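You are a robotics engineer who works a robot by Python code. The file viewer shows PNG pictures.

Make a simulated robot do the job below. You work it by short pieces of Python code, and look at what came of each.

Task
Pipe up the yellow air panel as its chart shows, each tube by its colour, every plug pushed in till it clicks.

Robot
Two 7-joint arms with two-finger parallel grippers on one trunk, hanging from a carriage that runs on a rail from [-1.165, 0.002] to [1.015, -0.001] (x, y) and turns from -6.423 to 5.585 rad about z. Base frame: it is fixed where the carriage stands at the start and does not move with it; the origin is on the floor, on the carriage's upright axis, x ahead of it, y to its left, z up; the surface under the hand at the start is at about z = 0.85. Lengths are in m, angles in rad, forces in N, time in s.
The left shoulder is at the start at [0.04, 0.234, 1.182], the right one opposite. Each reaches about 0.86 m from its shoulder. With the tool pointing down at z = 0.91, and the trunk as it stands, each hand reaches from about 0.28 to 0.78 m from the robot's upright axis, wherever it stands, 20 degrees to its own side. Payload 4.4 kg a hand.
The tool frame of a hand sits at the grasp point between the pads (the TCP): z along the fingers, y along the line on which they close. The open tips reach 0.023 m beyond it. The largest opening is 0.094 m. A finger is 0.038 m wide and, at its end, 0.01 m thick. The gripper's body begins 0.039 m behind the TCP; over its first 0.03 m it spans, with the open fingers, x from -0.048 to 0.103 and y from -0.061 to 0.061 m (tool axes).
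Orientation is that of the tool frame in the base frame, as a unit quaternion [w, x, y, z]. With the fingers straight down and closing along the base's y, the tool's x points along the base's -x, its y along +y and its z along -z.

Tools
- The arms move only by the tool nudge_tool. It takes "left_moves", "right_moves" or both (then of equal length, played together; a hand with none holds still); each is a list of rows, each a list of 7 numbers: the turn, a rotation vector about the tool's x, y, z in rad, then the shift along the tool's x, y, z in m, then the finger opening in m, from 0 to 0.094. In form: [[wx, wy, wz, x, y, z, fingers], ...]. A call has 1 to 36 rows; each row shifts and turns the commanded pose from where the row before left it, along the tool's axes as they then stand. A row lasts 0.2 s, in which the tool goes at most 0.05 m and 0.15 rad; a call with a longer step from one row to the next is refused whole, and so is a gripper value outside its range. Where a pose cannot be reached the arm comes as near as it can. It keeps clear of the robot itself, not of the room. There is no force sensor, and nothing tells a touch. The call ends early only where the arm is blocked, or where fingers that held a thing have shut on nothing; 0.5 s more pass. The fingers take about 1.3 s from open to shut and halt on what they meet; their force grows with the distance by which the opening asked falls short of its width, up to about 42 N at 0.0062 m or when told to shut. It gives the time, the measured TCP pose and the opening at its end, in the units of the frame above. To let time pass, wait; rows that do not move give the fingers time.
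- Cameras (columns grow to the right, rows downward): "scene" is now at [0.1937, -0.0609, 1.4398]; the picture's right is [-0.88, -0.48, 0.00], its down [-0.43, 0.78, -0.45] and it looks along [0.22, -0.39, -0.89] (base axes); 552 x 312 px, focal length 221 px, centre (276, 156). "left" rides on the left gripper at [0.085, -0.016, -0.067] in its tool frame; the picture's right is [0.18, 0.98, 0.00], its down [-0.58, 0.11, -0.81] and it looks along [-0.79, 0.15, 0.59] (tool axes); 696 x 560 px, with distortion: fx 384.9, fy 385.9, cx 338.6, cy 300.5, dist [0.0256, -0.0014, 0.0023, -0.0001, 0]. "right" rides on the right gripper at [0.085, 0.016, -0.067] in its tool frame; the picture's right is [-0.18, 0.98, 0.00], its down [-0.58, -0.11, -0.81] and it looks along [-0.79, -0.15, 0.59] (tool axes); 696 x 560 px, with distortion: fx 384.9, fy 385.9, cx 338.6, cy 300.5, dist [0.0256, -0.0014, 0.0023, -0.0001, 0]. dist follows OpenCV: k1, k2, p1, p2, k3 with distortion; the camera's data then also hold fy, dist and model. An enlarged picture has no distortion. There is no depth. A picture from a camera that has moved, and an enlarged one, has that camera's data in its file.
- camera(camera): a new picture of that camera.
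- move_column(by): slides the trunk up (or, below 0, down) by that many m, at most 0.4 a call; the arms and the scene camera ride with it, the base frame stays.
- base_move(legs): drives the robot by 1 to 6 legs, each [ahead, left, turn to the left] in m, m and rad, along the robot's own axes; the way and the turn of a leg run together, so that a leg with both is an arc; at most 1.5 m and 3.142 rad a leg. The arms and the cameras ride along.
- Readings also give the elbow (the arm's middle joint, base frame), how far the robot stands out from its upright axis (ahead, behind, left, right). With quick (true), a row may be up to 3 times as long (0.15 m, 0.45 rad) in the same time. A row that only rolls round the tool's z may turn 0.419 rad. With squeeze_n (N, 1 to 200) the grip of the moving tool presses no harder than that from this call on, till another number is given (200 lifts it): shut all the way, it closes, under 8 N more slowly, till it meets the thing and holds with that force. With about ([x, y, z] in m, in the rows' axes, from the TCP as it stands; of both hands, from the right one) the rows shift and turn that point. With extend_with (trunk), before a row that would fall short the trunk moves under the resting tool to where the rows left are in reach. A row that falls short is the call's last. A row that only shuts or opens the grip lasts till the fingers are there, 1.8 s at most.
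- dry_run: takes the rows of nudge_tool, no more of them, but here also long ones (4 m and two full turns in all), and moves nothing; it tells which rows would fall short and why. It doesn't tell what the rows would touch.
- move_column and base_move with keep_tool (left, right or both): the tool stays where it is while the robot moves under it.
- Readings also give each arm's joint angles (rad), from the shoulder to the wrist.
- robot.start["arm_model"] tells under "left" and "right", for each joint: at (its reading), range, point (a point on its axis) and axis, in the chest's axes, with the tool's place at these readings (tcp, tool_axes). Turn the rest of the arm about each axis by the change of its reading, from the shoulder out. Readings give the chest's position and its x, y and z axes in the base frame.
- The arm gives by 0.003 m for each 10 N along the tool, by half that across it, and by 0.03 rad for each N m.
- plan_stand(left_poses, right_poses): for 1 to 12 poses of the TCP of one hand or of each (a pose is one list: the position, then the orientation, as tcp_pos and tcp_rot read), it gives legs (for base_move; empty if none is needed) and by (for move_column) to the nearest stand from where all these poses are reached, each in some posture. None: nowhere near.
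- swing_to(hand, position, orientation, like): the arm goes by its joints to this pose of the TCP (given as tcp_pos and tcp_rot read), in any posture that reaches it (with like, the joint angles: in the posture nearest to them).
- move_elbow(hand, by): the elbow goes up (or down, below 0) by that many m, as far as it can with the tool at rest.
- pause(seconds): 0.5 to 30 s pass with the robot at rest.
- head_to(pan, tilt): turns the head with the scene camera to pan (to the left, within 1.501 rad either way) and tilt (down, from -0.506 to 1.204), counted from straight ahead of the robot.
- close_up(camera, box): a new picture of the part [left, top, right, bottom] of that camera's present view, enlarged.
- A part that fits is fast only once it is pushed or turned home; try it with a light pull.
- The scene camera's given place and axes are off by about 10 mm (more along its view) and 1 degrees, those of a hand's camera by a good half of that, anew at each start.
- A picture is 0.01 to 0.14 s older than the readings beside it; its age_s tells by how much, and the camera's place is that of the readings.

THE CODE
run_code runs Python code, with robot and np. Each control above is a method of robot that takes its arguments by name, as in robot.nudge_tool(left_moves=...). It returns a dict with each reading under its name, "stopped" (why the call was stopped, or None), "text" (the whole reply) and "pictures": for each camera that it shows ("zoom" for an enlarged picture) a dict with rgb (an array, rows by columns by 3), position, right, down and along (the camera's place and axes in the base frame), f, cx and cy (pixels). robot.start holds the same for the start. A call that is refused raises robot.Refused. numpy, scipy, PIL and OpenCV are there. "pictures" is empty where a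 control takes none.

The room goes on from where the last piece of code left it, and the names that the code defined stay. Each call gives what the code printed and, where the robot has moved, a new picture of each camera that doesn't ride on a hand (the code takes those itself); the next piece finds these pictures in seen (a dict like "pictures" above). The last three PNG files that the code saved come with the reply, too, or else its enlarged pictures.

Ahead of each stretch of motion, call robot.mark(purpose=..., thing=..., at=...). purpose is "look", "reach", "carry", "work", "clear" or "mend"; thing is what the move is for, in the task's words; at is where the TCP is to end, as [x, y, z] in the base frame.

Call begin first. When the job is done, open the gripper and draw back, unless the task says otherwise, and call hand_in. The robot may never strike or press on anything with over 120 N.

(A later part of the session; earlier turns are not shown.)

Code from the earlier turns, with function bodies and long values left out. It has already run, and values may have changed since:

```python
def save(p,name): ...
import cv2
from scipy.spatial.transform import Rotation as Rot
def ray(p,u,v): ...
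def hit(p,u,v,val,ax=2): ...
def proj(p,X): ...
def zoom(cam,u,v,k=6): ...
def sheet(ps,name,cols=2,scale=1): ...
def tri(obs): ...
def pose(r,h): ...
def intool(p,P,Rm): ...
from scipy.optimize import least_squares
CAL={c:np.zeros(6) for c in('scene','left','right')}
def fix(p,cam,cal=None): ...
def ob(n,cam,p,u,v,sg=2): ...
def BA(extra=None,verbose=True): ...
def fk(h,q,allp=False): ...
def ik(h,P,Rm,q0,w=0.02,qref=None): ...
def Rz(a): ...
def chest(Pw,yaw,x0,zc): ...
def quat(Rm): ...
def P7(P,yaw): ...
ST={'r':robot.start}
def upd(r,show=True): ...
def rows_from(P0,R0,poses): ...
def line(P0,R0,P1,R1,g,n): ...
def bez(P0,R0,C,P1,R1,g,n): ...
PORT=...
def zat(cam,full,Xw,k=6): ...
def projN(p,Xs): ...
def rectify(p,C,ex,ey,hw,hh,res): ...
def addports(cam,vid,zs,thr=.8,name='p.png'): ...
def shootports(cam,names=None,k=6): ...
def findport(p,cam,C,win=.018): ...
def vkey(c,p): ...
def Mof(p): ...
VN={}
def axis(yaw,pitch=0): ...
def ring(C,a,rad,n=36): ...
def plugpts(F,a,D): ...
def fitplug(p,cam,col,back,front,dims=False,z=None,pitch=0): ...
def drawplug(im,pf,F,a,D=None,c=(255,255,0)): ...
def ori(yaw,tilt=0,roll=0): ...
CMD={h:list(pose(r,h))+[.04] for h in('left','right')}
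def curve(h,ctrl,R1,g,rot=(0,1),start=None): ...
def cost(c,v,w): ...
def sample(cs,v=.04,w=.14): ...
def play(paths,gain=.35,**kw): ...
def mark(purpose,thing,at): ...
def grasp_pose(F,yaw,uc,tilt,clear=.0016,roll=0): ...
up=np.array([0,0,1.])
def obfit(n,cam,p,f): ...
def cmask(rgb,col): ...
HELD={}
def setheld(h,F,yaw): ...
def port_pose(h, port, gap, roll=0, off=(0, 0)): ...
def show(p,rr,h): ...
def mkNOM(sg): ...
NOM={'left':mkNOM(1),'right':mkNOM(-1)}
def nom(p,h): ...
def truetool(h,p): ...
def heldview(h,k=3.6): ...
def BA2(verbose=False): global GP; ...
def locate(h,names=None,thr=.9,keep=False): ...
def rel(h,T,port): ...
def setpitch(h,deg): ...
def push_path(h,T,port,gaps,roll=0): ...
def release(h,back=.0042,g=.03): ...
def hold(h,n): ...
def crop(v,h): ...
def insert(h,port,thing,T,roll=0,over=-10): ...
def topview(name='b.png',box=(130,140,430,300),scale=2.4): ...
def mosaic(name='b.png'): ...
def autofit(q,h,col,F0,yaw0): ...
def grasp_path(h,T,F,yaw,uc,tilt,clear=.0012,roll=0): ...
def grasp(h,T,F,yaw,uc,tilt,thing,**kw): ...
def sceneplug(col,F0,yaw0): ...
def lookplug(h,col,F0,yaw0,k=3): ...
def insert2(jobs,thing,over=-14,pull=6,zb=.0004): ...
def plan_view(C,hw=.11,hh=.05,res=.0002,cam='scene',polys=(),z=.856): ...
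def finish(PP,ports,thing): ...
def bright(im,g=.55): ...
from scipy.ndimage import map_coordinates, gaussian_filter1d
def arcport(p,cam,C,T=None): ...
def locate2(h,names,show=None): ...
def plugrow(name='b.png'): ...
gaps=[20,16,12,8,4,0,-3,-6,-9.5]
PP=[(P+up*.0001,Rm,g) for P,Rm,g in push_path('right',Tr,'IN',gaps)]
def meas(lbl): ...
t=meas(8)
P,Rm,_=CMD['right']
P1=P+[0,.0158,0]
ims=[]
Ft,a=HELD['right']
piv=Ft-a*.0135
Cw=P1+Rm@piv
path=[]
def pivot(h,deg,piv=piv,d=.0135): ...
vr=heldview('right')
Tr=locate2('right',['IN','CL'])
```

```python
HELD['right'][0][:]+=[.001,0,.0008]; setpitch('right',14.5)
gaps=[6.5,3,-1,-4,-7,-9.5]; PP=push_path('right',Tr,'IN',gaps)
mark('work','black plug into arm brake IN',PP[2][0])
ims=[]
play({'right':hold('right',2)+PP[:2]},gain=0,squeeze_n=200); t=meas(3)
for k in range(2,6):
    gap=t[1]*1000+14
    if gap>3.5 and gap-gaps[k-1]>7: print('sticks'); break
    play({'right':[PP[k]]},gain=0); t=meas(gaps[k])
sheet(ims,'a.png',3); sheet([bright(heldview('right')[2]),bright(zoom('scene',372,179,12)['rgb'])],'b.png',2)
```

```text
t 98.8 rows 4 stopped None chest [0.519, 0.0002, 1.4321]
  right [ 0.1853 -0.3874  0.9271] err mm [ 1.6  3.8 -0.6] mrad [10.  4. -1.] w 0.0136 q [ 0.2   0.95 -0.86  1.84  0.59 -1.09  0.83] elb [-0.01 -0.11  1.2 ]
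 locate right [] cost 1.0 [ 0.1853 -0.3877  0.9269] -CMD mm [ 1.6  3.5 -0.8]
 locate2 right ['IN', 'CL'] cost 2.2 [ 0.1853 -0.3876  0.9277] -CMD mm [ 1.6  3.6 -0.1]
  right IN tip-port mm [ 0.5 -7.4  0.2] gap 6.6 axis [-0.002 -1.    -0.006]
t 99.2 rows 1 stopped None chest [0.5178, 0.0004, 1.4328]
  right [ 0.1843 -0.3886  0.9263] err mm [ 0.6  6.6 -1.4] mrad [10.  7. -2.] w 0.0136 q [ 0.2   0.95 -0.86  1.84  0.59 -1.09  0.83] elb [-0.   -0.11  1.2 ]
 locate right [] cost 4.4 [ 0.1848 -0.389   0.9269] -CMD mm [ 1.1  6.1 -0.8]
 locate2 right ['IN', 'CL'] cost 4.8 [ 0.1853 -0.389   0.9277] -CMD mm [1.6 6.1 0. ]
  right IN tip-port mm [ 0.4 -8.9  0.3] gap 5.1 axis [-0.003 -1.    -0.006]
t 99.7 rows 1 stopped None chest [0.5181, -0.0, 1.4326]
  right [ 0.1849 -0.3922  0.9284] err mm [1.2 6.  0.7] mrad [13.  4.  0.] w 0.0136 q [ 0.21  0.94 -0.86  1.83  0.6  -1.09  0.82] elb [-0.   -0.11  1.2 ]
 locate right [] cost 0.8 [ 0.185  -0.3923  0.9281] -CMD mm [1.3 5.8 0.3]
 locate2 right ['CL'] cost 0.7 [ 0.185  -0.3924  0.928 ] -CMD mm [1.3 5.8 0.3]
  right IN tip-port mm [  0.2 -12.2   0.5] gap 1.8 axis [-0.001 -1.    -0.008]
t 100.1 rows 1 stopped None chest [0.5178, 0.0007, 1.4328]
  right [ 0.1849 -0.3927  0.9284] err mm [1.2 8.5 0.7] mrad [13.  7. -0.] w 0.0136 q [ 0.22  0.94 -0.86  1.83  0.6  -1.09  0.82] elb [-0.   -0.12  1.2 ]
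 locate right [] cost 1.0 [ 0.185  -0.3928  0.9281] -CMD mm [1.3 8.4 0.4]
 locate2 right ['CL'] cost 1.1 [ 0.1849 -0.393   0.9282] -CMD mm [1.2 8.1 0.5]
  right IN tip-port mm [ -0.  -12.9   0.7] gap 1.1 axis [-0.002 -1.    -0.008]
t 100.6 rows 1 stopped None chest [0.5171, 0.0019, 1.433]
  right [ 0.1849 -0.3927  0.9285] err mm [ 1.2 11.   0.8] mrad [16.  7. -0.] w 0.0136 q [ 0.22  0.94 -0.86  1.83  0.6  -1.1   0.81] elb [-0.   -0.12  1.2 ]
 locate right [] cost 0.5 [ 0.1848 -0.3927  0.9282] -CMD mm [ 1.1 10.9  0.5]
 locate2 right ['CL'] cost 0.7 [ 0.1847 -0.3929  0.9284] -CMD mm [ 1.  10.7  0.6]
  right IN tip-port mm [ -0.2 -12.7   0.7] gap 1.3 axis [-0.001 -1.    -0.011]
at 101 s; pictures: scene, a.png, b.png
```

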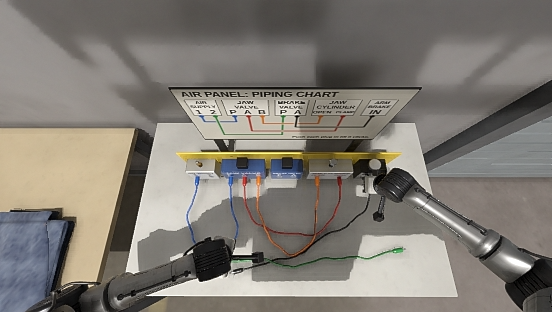

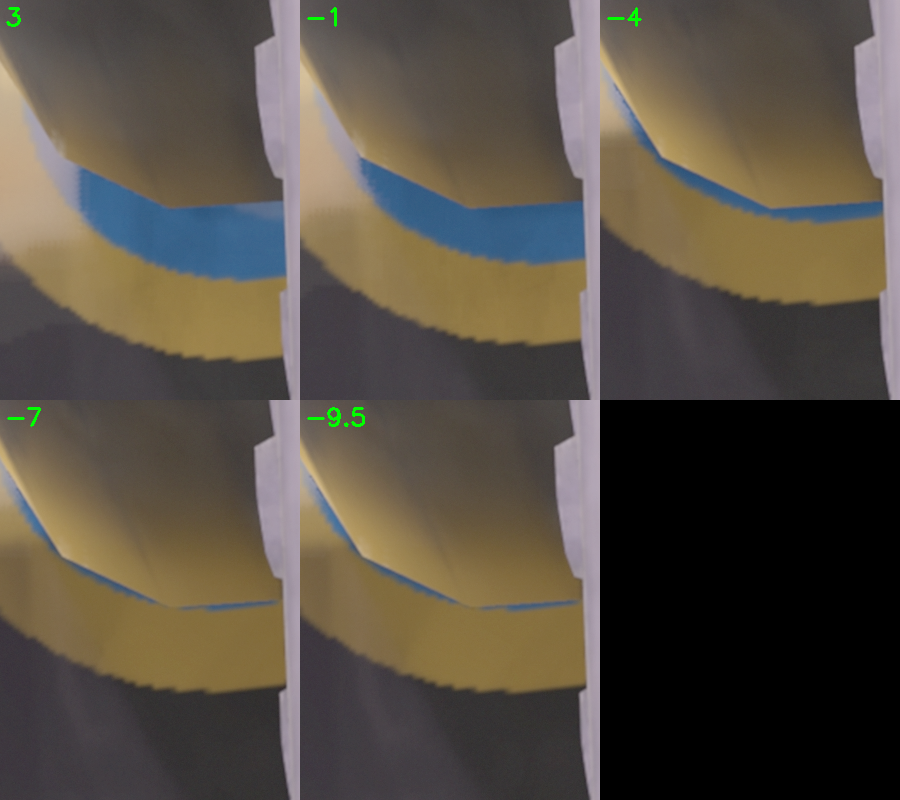

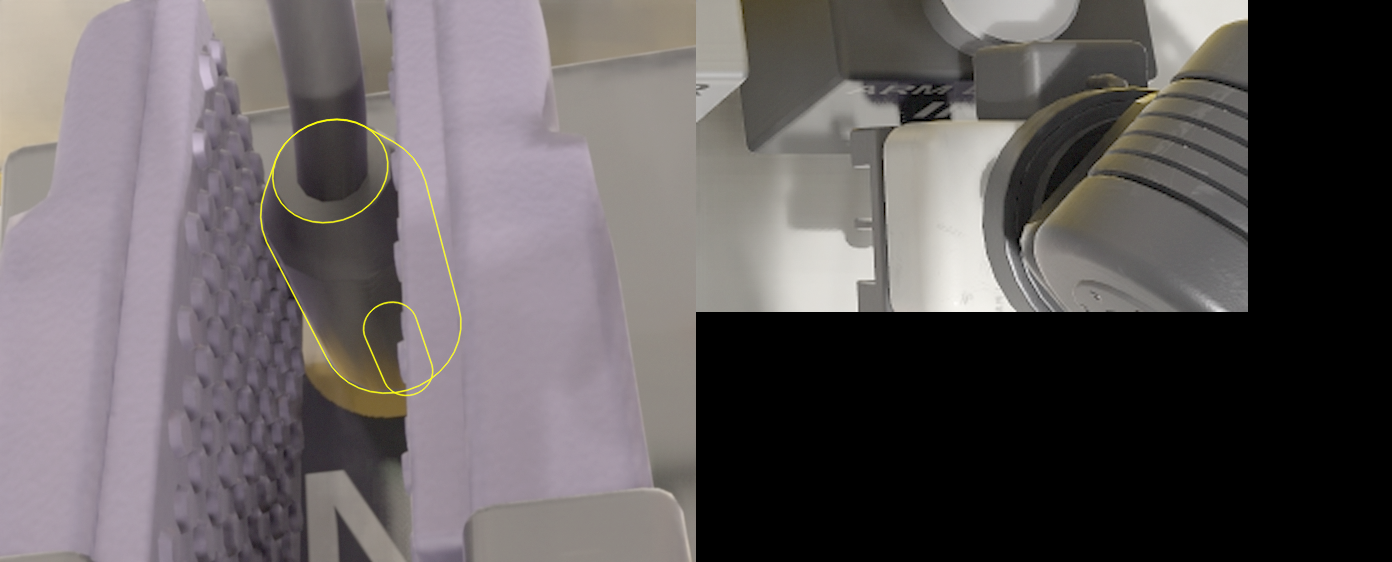

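```python
pg=[-1,6,9.5]; PQ=push_path('right',(Tr[0],Tr[1]),'IN',[0])  # only for the direction
P,Rm,_=CMD['right']; ims=[ims[-1]]
mark('work','light pull on the black plug in arm brake IN',P+[0,.019,0])
play({'right':[(P+[0,.0085,0],Rm,0.),(P+[0,.0155,0],Rm,0.)]},gain=0); t=meas('+6')
if t[1]<-.011:
    play({'right':[(P+[0,.0195,0],Rm,0.)]},gain=0); t=meas('+10')
sheet(ims,'a.png',3)
```

```text
t 101.3 rows 2 stopped None chest [0.5179, -0.0021, 1.4323]
  right [ 0.1849 -0.3924  0.9281] err mm [ 1.2 -4.2  0.4] mrad [ 5.  4. -1.] w 0.0136 q [ 0.2   0.95 -0.86  1.84  0.58 -1.08  0.83] elb [-0.   -0.11  1.21]
 locate right [] cost 1.5 [ 0.1849 -0.3928  0.9279] -CMD mm [ 1.2 -4.6  0.2]
 locate2 right ['CL'] cost 1.3 [ 0.1848 -0.3929  0.9278] -CMD mm [ 1.1 -4.8  0.1]
  right IN tip-port mm [ -0.1 -12.9   0.7] gap 1.1 axis [-0.003 -1.     0.001]
t 101.8 rows 1 stopped None chest [0.5179, -0.002, 1.4324]
  right [ 0.1847 -0.3902  0.9259] err mm [ 1.  -6.  -1.8] mrad [ 2.  4. -3.] w 0.0136 q [ 0.19  0.95 -0.86  1.84  0.58 -1.08  0.83] elb [-0.01 -0.11  1.2 ]
 locate right [] cost 2.5 [ 0.1852 -0.3905  0.9263] -CMD mm [ 1.5 -6.3 -1.4]
 locate2 right ['IN', 'CL'] cost 3.7 [ 0.1851 -0.3907  0.9274] -CMD mm [ 1.5 -6.5 -0.4]
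  right IN tip-port mm [  0.2 -10.7   0.4] gap 3.3 axis [-0.004 -1.     0.004]
at 102 s; pictures: scene, a.png
```

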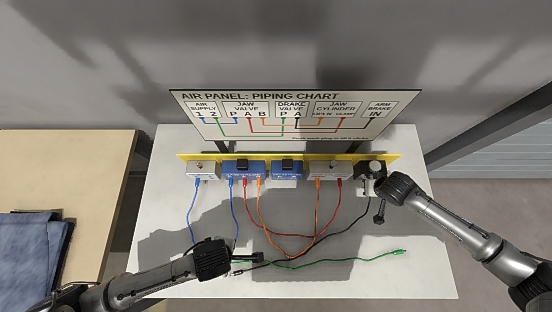

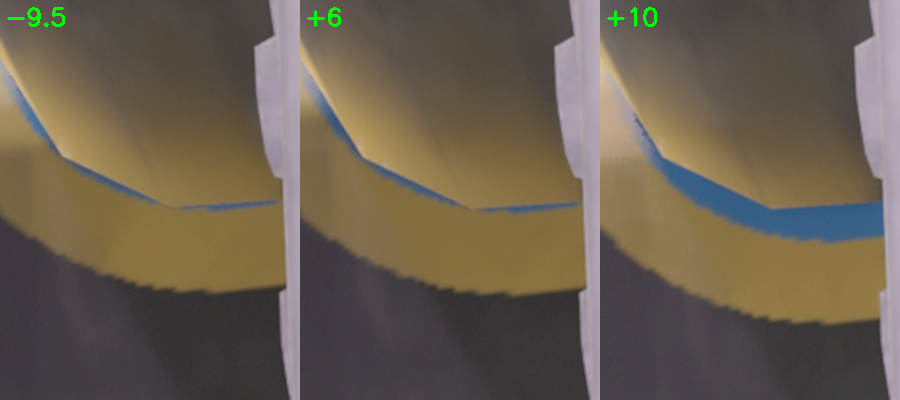

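```python
ims=[]
mark('work','black plug into arm brake IN',P+[0,.0107,0])
play({'right':[(P+[0,.010,0],Rm,0.),(P+[0,.002,0],Rm,0.),(P+[0,-.003,0],Rm,0.),(P+[0,-.0065,0],Rm,0.)]},gain=0); t=meas('-16')
mark('work','pull on the black plug in arm brake IN',P+[0,.0107,0])
play({'right':[(P+[0,.005,0],Rm,0.),(P+[0,.0145,0],Rm,0.),(P+[0,.0185,0],Rm,0.)]},gain=0); t=meas('+9')
sheet(ims,'a.png',3,1.5)
```

```text
t 102.8 rows 4 stopped None chest [0.5181, 0.0037, 1.4333]
  right [ 0.185  -0.3947  0.9271] err mm [ 1.3 15.5 -0.6] mrad [30.  7. -4.] w 0.0136 q [ 0.23  0.93 -0.86  1.82  0.62 -1.11  0.8 ] elb [-0.   -0.12  1.2 ]
 locate right [] cost 0.4 [ 0.1849 -0.3947  0.9272] -CMD mm [ 1.3 15.5 -0.6]
 locate2 right ['IN', 'CL'] cost 2.1 [ 0.185  -0.3941  0.9278] -CMD mm [ 1.3 16.1  0.1]
  right IN tip-port mm [  0.  -13.6  -0.5] gap 0.4 axis [-0.004 -1.    -0.025]
t 103.8 rows 3 stopped None chest [0.519, -0.0001, 1.4324]
  right [ 0.1848 -0.3915  0.9282] err mm [ 1.1 -6.3  0.5] mrad [ 3.  5. -4.] w 0.0136 q [ 0.19  0.95 -0.85  1.84  0.58 -1.08  0.83] elb [-0.01 -0.11  1.2 ]
 locate right [] cost 0.8 [ 0.185  -0.3915  0.9282] -CMD mm [ 1.3 -6.3  0.5]
 locate2 right ['CL'] cost 0.9 [ 0.185  -0.3914  0.928 ] -CMD mm [ 1.3 -6.2  0.2]
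  right IN tip-port mm [  0.  -11.4   0.8] gap 2.6 axis [-0.004 -1.     0.001]
at 104 s; pictures: scene, a.png
```

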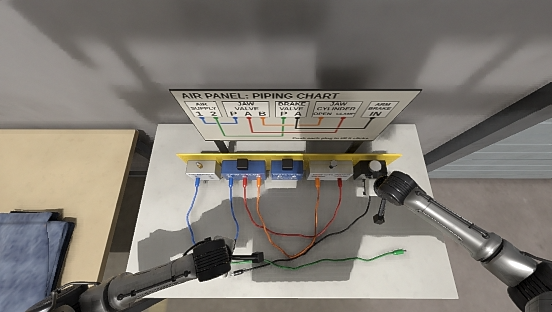

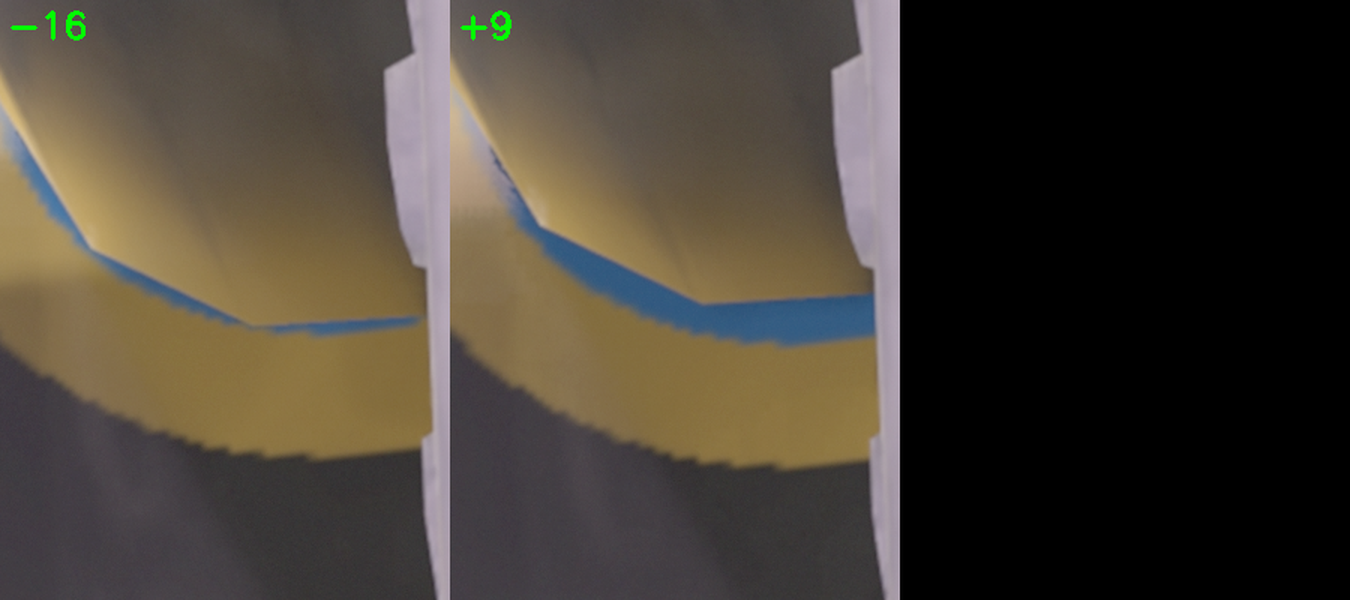

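```python
ims=[]
mark('work','black plug into arm brake IN',P+[0,.0107,0])
play({'right':[(P+[0,d,0],Rm,0.) for d in(.010,.003,-.0005,-.0005,.008,.013)]},gain=0); t=meas('light')
sheet(ims,'a.png',3,1.5)
Fg2,yg2,im2=sceneplug('green',(.083,-.182),-3.0)
Tg,full,q=lookplug('left','green',np.array([.70,-.145,.8584]),0.,4); Fg1,yg1,im1=autofit(q,'left','green',np.array([.70,-.145,.8584]),0.)
g1=grasp_pose(Fg1,yg1,.008,np.radians(2)); g2=grasp_pose(Fg2,yg2,.012,np.radians(4.5))
def foot(full,h,g,op):
    im=full['rgb'].copy(); pf=fix(full,h)
    for sg in(1,-1): cv2.polylines(im,[np.array([proj(pf,g[0]+g[1]@[u,sg*w,.021]) for u,w in((-.019,op/2),(.019,op/2),(.019,op/2+.01),(-.019,op/2+.01))]).round().astype(np.int32)],True,(255,255,0),1)
    return im
sheet([foot(full,'left',g1,.024),im1,im2],'b.png')
```

```text
t 105.4 rows 6 stopped None chest [0.5181, -0.0004, 1.4318]
  right [ 0.185  -0.393   0.9258] err mm [ 1.3 -2.3 -1.9] mrad [ 7.  4. -1.] w 0.0136 q [ 0.22  0.95 -0.87  1.84  0.59 -1.08  0.83] elb [-0.01 -0.12  1.2 ]
 locate right [] cost 2.1 [ 0.1852 -0.3933  0.9261] -CMD mm [ 1.5 -2.6 -1.6]
 locate2 right ['IN', 'CL'] cost 4.8 [ 0.185  -0.3936  0.9275] -CMD mm [ 1.3 -2.9 -0.2]
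  right IN tip-port mm [  0.  -13.6   0.3] gap 0.4 axis [-0.003 -1.    -0.   ]
green front [ 0.0846 -0.1815  0.8584] yaw -2.967 [] n 185 med 0.103
  shift [ 0.0003 -0.      0.    ] 3
 locate left [] cost 1.7 [ 0.664  -0.1766  0.9753] -CMD mm [-1.  -1.4  0.6]
green front [ 0.7005 -0.1456  0.8584] yaw -0.011 [] n 665 med 0.082
at 105 s; pictures: scene, a.png, b.png
```

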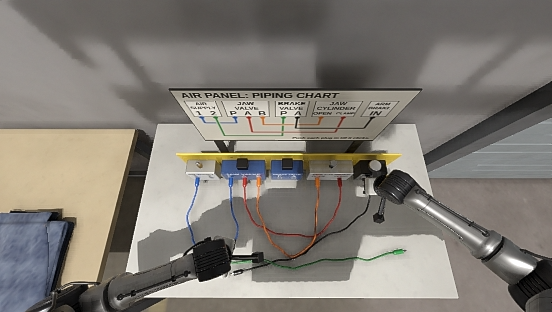

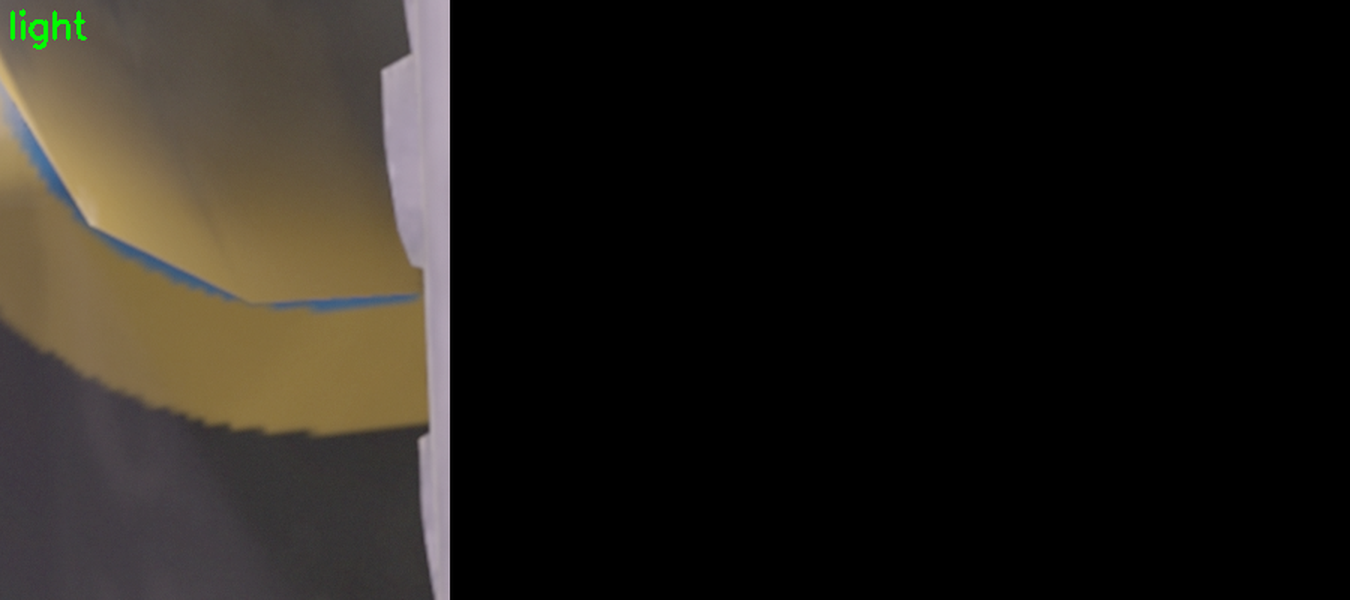

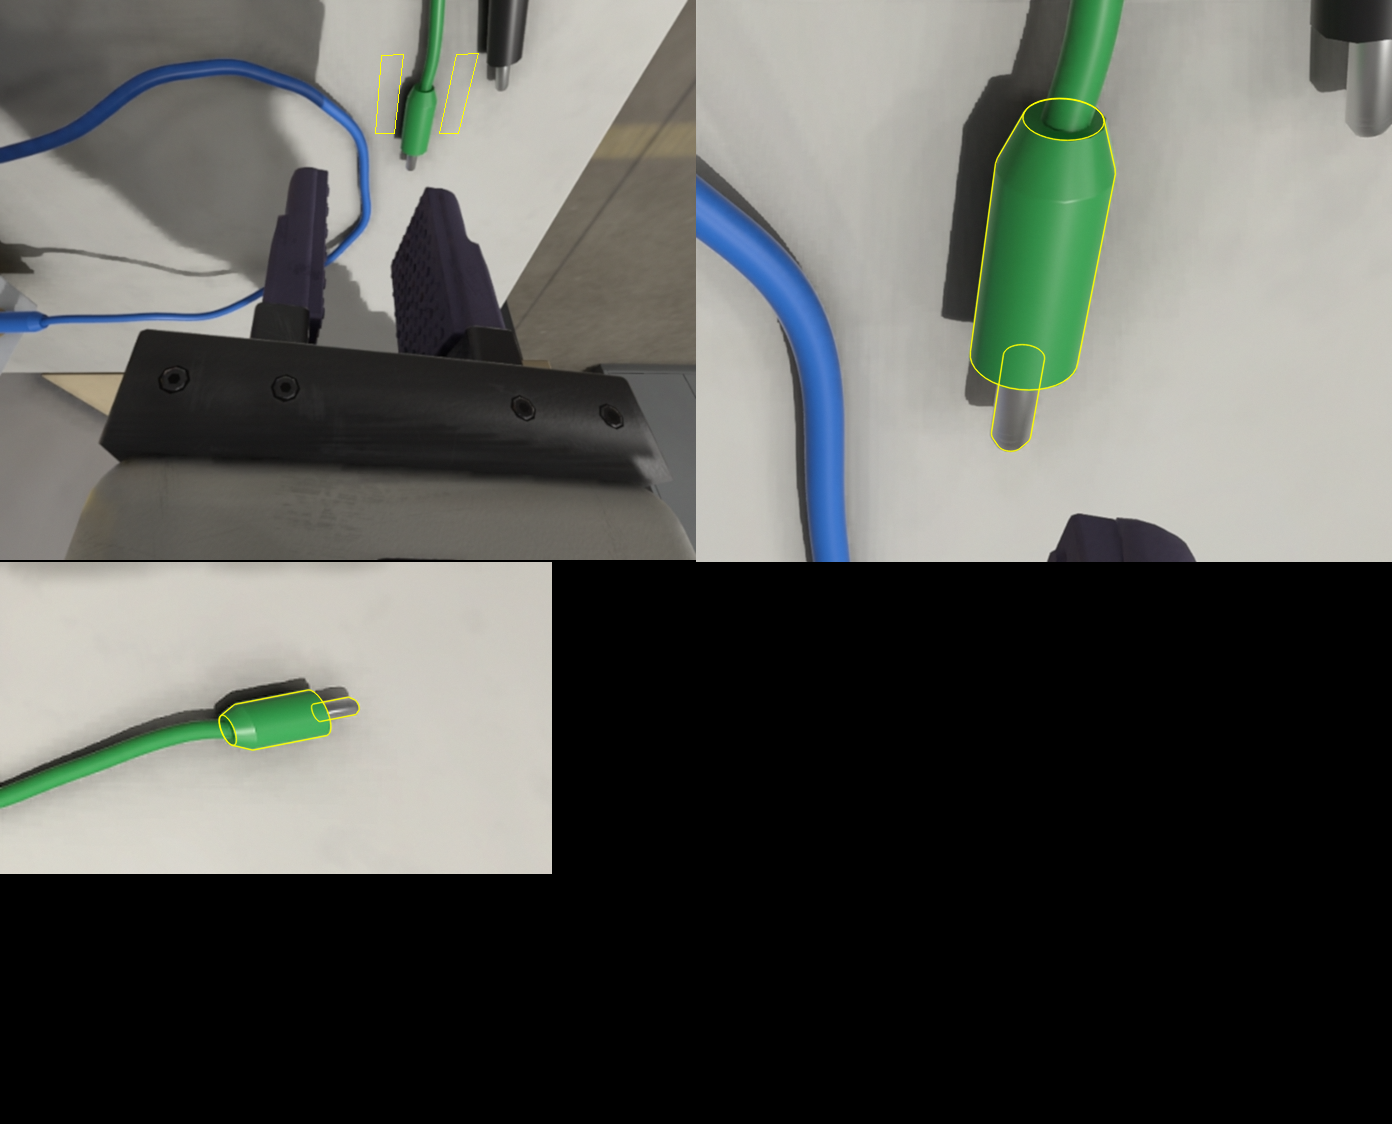

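```python
rr_=release('right',.0028,.028); PR=rr_[-1][0]
Sr=sample({'right':curve('right',[PR+[0,.03,.06],g2[0]+up*.11+[.01,-.03,0],g2[0]+up*.012],g2[1],.028,(.2,.9),start=rr_[-1]),
           'left':curve('left',[g1[0]+up*.06,g1[0]+up*.016],g1[1],.024,(0,.8))})
mark('reach','green tube plugs',g2[0])
r=play({'right':rr_+Sr['right'],'left':hold('left',2)+Sr['left']},gain=.2)
Tl,fl,ql=lookplug('left','green',Fg1,yg1,3); fL=autofit(ql,'left','green',Fg1,yg1)
Tr,fr,qr=lookplug('right','green',Fg2,yg2,3); fR=autofit(qr,'right','green',Fg2,yg2)
sheet([fl,fr,fL[2],fR[2]],'a.png')
```

```text
t 109.5 rows 16 stopped None chest [0.5181, -0.0009, 1.4324]
  right [ 0.1178 -0.1764  0.891 ] err mm [ 1.3 -0.6  1.9] mrad [1. 2. 2.] w 0.0284 q [-0.45  1.11 -0.59  2.    0.47 -1.02  2.26] elb [-0.04  0.01  1.26]
  left [ 0.6728 -0.1456  0.8924] err mm [ 0.1 -0.3  0.1] mrad [-2.  5. -1.] w 0.0234 q [-0.17  0.64 -1.03  2.11  0.14 -1.5   2.67] elb [0.95 0.   1.12]
 locate left [] cost 1.2 [ 0.6727 -0.1451  0.8925] -CMD mm [0.  0.2 0.1]
green front [ 0.7005 -0.1469  0.8584] yaw -0.01 [] n 417 med 0.088
 locate right [] cost 1.6 [ 0.1177 -0.1764  0.8905] -CMD mm [ 0.9 -0.5  1. ]
green front [ 0.0843 -0.1817  0.8584] yaw -2.971 [] n 569 med 0.108
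at 109 s; pictures: scene, a.png
```

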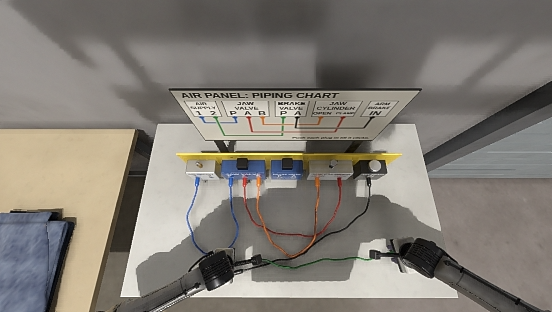

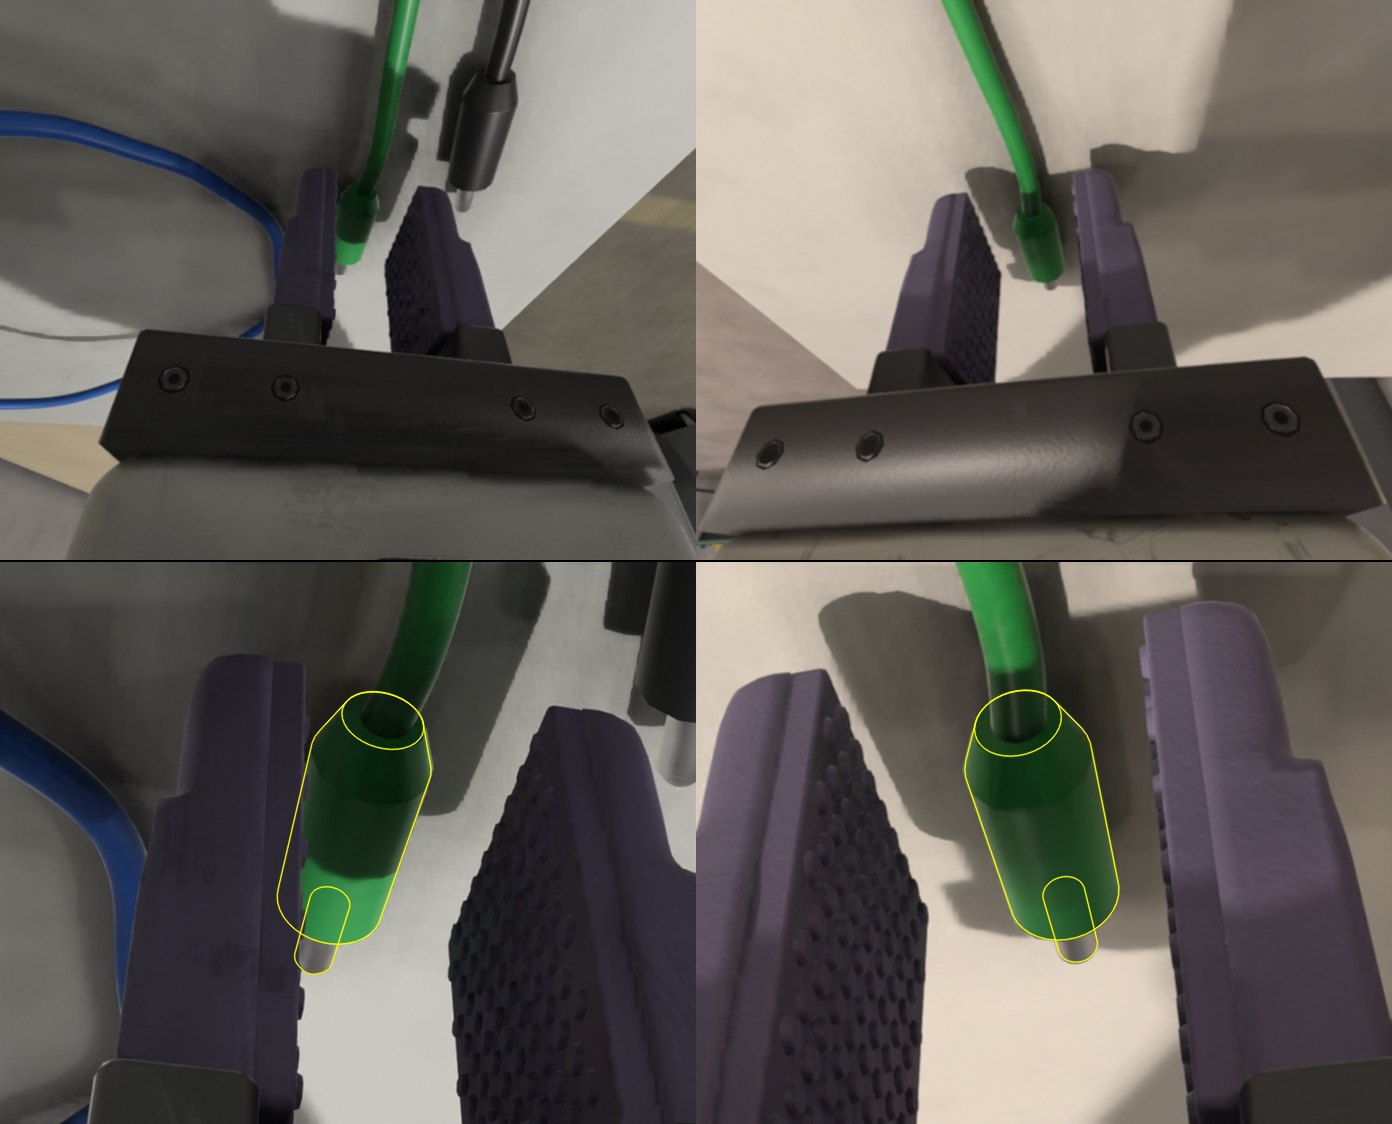

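```python
pL,PLw=grasp_path('left',Tl,fL[0],fL[1],.008,2,clear=.0011); pR,PRw=grasp_path('right',Tr,fR[0],fR[1],.012,4.5,clear=.001)
n=max(len(pL),len(pR)); pL=[pL[0]]*(n-len(pL))+pL; pR=[pR[0]]*(n-len(pR))+pR
mark('reach','green tube plugs',PLw); r=play({'left':pL,'right':pR},gain=.2)
assert all(.012<r[h+'_grip_width']<.016 for h in CMD)
pl=port_pose('left','S2',.024); pr=port_pose('right','BP',.024,.16); PL=CMD['left'][0]; PR=CMD['right'][0]
mark('carry','green tube to air supply 2 and brake valve P',pl[0])
r=play(sample({'left':curve('left',[PL+[0,-.01,.14],(.748,-.29,1.02),pl[0]],pl[1],0.,(.1,.85)),
 'right':curve('right',[PR+[.06,-.01,.14],(.49,-.29,1.03),pr[0]],pr[1],0.,(.05,.88))}),gain=.2)
vl=heldview('left'); vr=heldview('right'); sheet([vl[0],vr[0],vl[2],vr[2]],'a.png'); mosaic()
Tl=locate2('left',['S1','S2','JP','JA'],'c.png'); rel('left',Tl,'S2'); Tr=locate2('right',['JB','BP','BA','OP']); rel('right',Tr,'BP');
```

```text
t 110.9 rows 3 stopped None chest [0.5182, -0.001, 1.4324]
  left [ 0.6725 -0.1457  0.8765] err mm [-0.2  1.   0.7] mrad [ 5. -0. -3.] w 0.0134 q [-0.17  0.62 -1.02  2.05  0.14 -1.47  2.66] elb [0.95 0.   1.11]
  right [ 0.1186 -0.1753  0.8742] err mm [ 2.4  0.6 -1.8] mrad [-0.  3. -3.] w 0.013 q [-0.44  1.08 -0.6   1.96  0.46 -1.    2.25] elb [-0.04  0.01  1.25]
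t 114.6 rows 16 stopped None chest [0.5192, -0.001, 1.4313]
  left [ 0.7478 -0.377   0.9275] err mm [-0.6 -3.4 -0.8] mrad [ 2. -1.  0.] w 0.0133 q [ 0.5   0.78 -1.2   1.84  0.73 -1.32  1.  ] elb [ 1.   -0.18  1.19]
  right [ 0.5064 -0.3676  0.9274] err mm [-0.6  1.  -1.3] mrad [ 0.  0. -1.] w 0.013 q [ 0.48  0.22 -1.23  1.63  0.39 -1.72  1.19] elb [ 0.23 -0.22  1.1 ]
 locate left [] cost 8.3 [ 0.7474 -0.3758  0.9275] -CMD mm [-0.9 -1.5 -0.6]
 locate2 left ['S2', 'JP', 'JA'] cost 7.6 [ 0.7469 -0.3752  0.928 ] -CMD mm [-1.3 -0.9 -0.1]
  left S2 tip-port mm [-1.4  8.5 -0.3] gap 22.5 axis [ 0.001 -1.    -0.001]
 locate right [] cost 1.0 [ 0.5065 -0.3679  0.9277] -CMD mm [-0.4  0.5 -0.8]
 locate2 right ['JB', 'BP', 'OP'] cost 1.8 [ 0.5064 -0.3683  0.9283] -CMD mm [-0.5  0.1 -0.1]
  right BP tip-port mm [-0.7 10.3 -0.3] gap 24.3 axis [-0.001 -1.     0.   ]
at 115 s; pictures: scene, a.png, b.png, c.png
```

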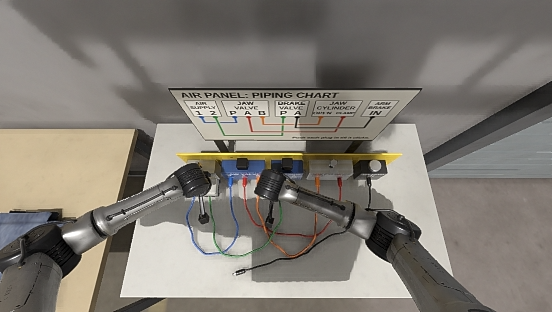

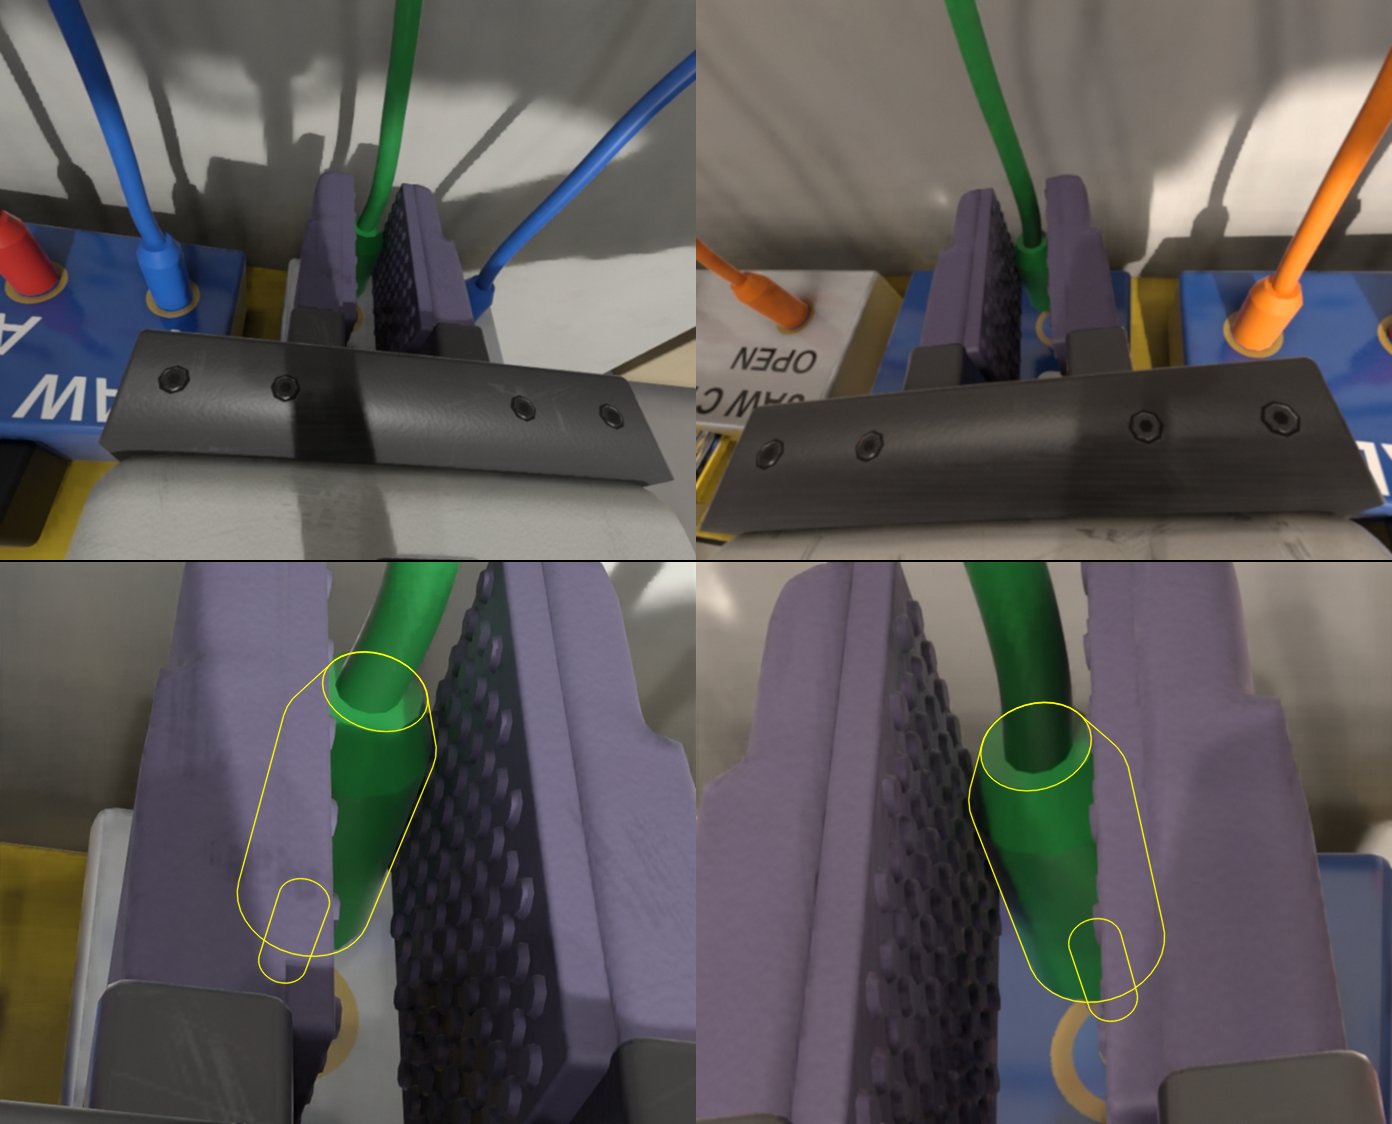

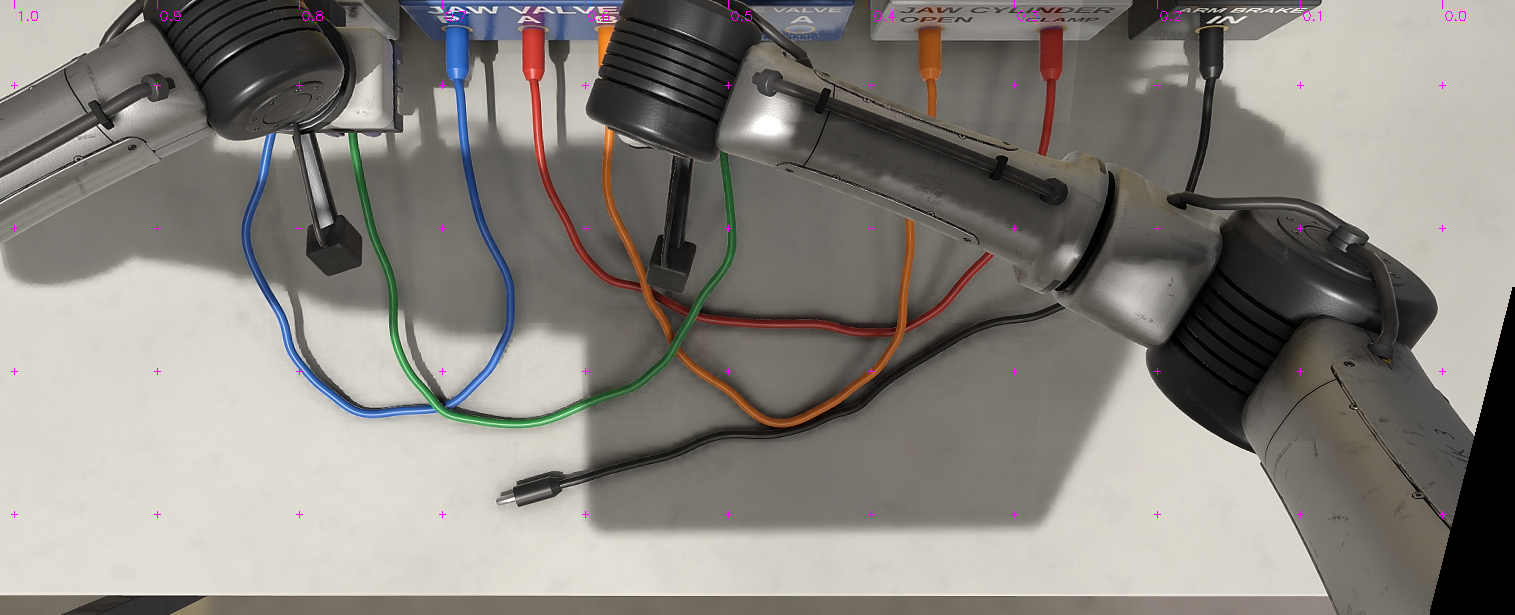

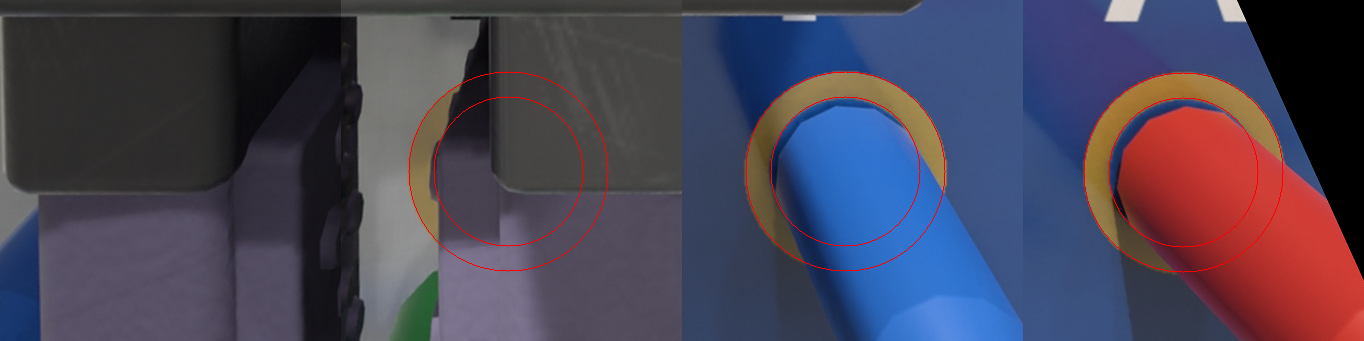

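```python
def front(h):
    Ft,a=HELD[h]; full=robot.camera(camera=h)['pictures'][h]; u,v=proj(fix(nom(full,h),h),Ft+[0,0,-.005])
    return bright(zoom(h,u+(12 if h=='left' else -6),v,12)['rgb'][80:480,200:500],.7)
def insert3(jobs,thing,over,pull,zb=.0002):
    PP={h:[(P+up*zb,Rm,g) for P,Rm,g in push_path(h,T,port,[19,15.5,11.5,7,1,-5,-10,over,over,-3,pull],roll)] for h,(port,T,roll,_) in jobs.items()}
    h0=list(jobs)[0]; ims={h:[] for h in jobs}
    def look():
        ts=[]
        for h,(port,_,_,nb) in jobs.items(): ts.append(rel(h,locate2(h,nb),port)); ims[h].append(front(h))
        sheet(sum(ims.values(),[]),'a.png',len(ims[h0])); return ts
    mark('work',thing,PP[h0][4][0])
    play({h:p[:4] for h,p in PP.items()},gain=0)
    if max(t[1] for t in look())>-.0023: print('NOT ENTERED'); return PP
    play({h:p[4:8] for h,p in PP.items()},gain=0)
    if max(t[1] for t in look())>-.0125: print('NOT HOME?'); return PP
    mark('work','light pull: '+thing,PP[h0][4][0])
    play({h:p[9:] for h,p in PP.items()},gain=0); look(); return PP
PP=insert3({'left':('S2',Tl,0,['JP','JA']),'right':('BP',Tr,.16,['JB','OP'])},'green plugs into air supply 2 and brake valve P',-13,3.5)
```

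```text
t 115.8 rows 4 stopped None chest [0.5175, -0.0013, 1.4309]
  left [ 0.7504 -0.3883  0.9286] err mm [0.7 1.5 0.1] mrad [2. 1. 4.] w 0.0133 q [ 0.52  0.77 -1.19  1.8   0.75 -1.32  0.98] elb [ 0.99 -0.19  1.18]
  right [ 0.5091 -0.3834  0.9289] err mm [ 1.6  2.3 -0.1] mrad [6. 3. 3.] w 0.013 q [ 0.5   0.2  -1.21  1.59  0.41 -1.71  1.16] elb [ 0.24 -0.23  1.11]
 locate left [] cost 9.3 [ 0.7493 -0.3876  0.9291] -CMD mm [-0.4  2.1  0.6]
 locate2 left ['JP', 'JA'] cost 8.0 [ 0.7484 -0.3874  0.9295] -CMD mm [-1.3  2.4  1. ]
  left S2 tip-port mm [ 0.2 -3.7  1.2] gap 10.3 axis [ 0.004 -1.    -0.002]
 locate right [] cost 0.8 [ 0.509  -0.3836  0.9292] -CMD mm [1.5 2.1 0.2]
 locate2 right ['JB'] cost 3.9 [ 0.5076 -0.3842  0.9294] -CMD mm [0.1 1.5 0.3]
  right BP tip-port mm [ 0.7 -5.4  0.4] gap 8.6 axis [ 0.004 -1.    -0.006]
t 116.8 rows 4 stopped None chest [0.5176, 0.0042, 1.4325]
  left [ 0.7504 -0.398   0.9267] err mm [ 0.7 11.8 -1.8] mrad [15.  2.  1.] w 0.0134 q [ 0.54  0.75 -1.19  1.76  0.78 -1.33  0.95] elb [ 0.99 -0.2   1.19]
  right [ 0.5086 -0.3926  0.9288] err mm [ 1.1 13.1 -0.2] mrad [16.  4.  1.] w 0.013 q [ 0.54  0.19 -1.21  1.54  0.44 -1.69  1.14] elb [ 0.24 -0.24  1.11]
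 locate left [] cost 4.1 [ 0.7499 -0.3977  0.9272] -CMD mm [ 0.2 12.1 -1.3]
 locate2 left ['JP'] cost 6.8 [ 0.7485 -0.3977  0.9283] -CMD mm [-1.2 12.  -0.2]
  left S2 tip-port mm [  0.1 -13.8  -0.5] gap 0.2 axis [ 0.002 -1.    -0.015]
 locate right [] cost 1.3 [ 0.5086 -0.393   0.929 ] -CMD mm [ 1.1 12.7 -0. ]
 locate2 right ['JB', 'OP'] cost 3.0 [ 0.5075 -0.3934  0.9288] -CMD mm [-0.  12.2 -0.2]
  right BP tip-port mm [  0.5 -14.5  -0.7] gap -0.5 axis [ 0.001 -1.    -0.017]
t 117.5 rows 2 stopped None chest [0.5178, -0.0008, 1.4314]
  left [ 0.7505 -0.3976  0.9262] err mm [ 0.8 -4.3 -2.3] mrad [3. 2. 4.] w 0.0133 q [ 0.52  0.76 -1.19  1.78  0.76 -1.32  0.96] elb [ 0.99 -0.19  1.18]
  right [ 0.5081 -0.3923  0.9286] err mm [ 0.6 -3.1 -0.4] mrad [ 2. -1.  6.] w 0.013 q [ 0.52  0.2  -1.22  1.56  0.42 -1.69  1.15] elb [ 0.24 -0.24  1.11]
 locate left [] cost 4.3 [ 0.75   -0.3973  0.927 ] -CMD mm [ 0.3 -4.1 -1.6]
 locate2 left ['JP'] cost 5.9 [ 0.7486 -0.3971  0.9278] -CMD mm [-1.1 -3.9 -0.8]
  left S2 tip-port mm [  0.3 -13.5  -0.6] gap 0.5 axis [ 0.003 -1.    -0.003]
 locate right [] cost 0.4 [ 0.508  -0.3924  0.9287] -CMD mm [ 0.5 -3.2 -0.3]
 locate2 right ['JB', 'OP'] cost 2.9 [ 0.507  -0.393   0.9284] -CMD mm [-0.6 -3.8 -0.6]
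  right BP tip-port mm [  0.3 -14.4  -0.4] gap -0.4 axis [ 0.007 -1.    -0.002]
at 118 s; pictures: scene, a.png
```

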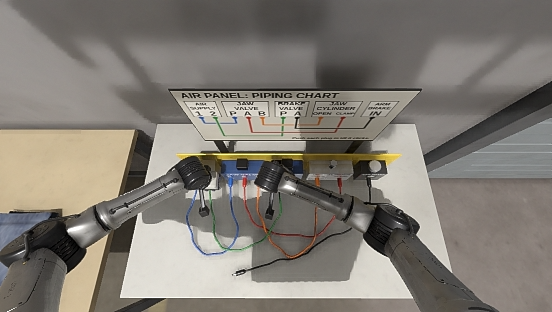

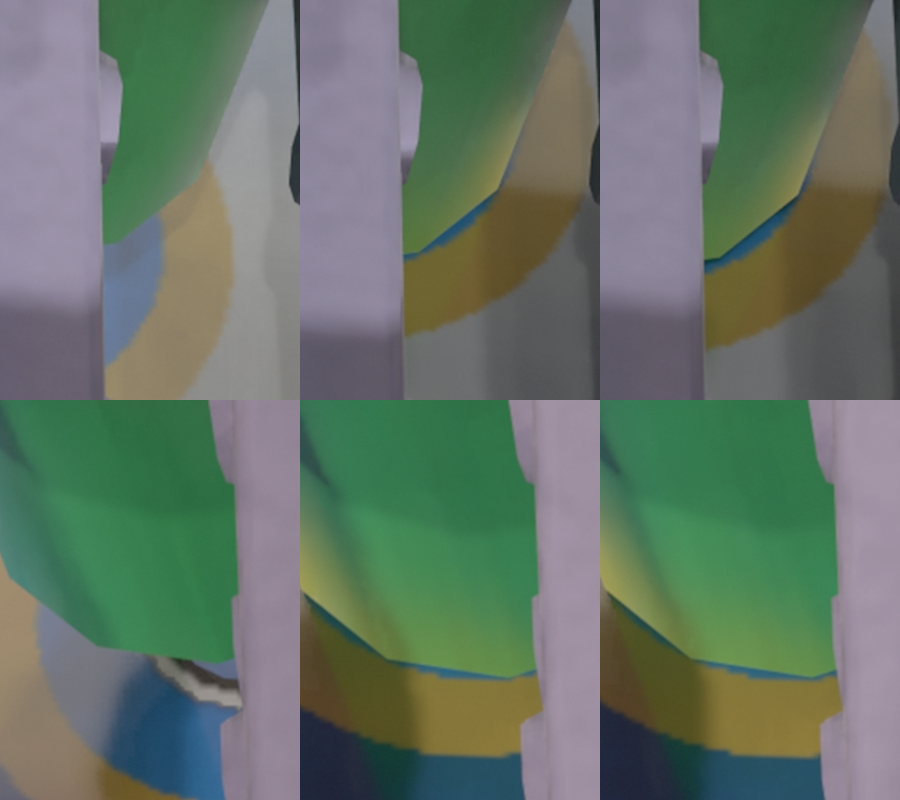

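```python
mark('work','green plugs into air supply 2 and brake valve P',PP['left'][4][0])
pth={'left':[(CMD['left'][0]+[0,(g-3.5)*.001,0],CMD['left'][1],0.) for g in(-4,-10,-10,-5,-1)],'right':[(CMD['right'][0]+[0,(g-3.5)*.001,0],CMD['right'][1],0.) for g in(-2,-5,-5,-3,-1)]}
play(pth,gain=0)
rel('left',locate2('left',['JP','JA']),'S2'); rel('right',locate2('right',['JB','OP']),'BP')
sheet([front('left'),front('right')],'a.png',2,1.3)
```

```text
t 119.1 rows 5 stopped None chest [0.5186, -0.0016, 1.4319]
  left [ 0.7504 -0.3977  0.9263] err mm [ 0.7  0.1 -2.2] mrad [5. 1. 4.] w 0.0133 q [ 0.52  0.76 -1.18  1.77  0.76 -1.32  0.96] elb [ 0.99 -0.19  1.19]
  right [ 0.5081 -0.3924  0.9288] err mm [ 0.6  1.3 -0.2] mrad [6. 0. 5.] w 0.013 q [ 0.52  0.2  -1.21  1.56  0.42 -1.69  1.15] elb [ 0.24 -0.24  1.11]
 locate left [] cost 5.8 [ 0.7498 -0.3972  0.9269] -CMD mm [ 0.1  0.6 -1.6]
 locate2 left ['JP'] cost 6.9 [ 0.7486 -0.3972  0.9279] -CMD mm [-1.1  0.6 -0.7]
  left S2 tip-port mm [  0.3 -13.4  -0.6] gap 0.6 axis [ 0.003 -1.    -0.005]
 locate right [] cost 2.5 [ 0.5077 -0.3927  0.9284] -CMD mm [ 0.1  1.  -0.6]
 locate2 right ['JB', 'OP'] cost 2.8 [ 0.507  -0.3932  0.9286] -CMD mm [-0.5  0.5 -0.4]
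  right BP tip-port mm [  0.2 -14.5  -0.4] gap -0.5 axis [ 0.004 -1.    -0.007]
at 119 s; pictures: scene, a.png
```

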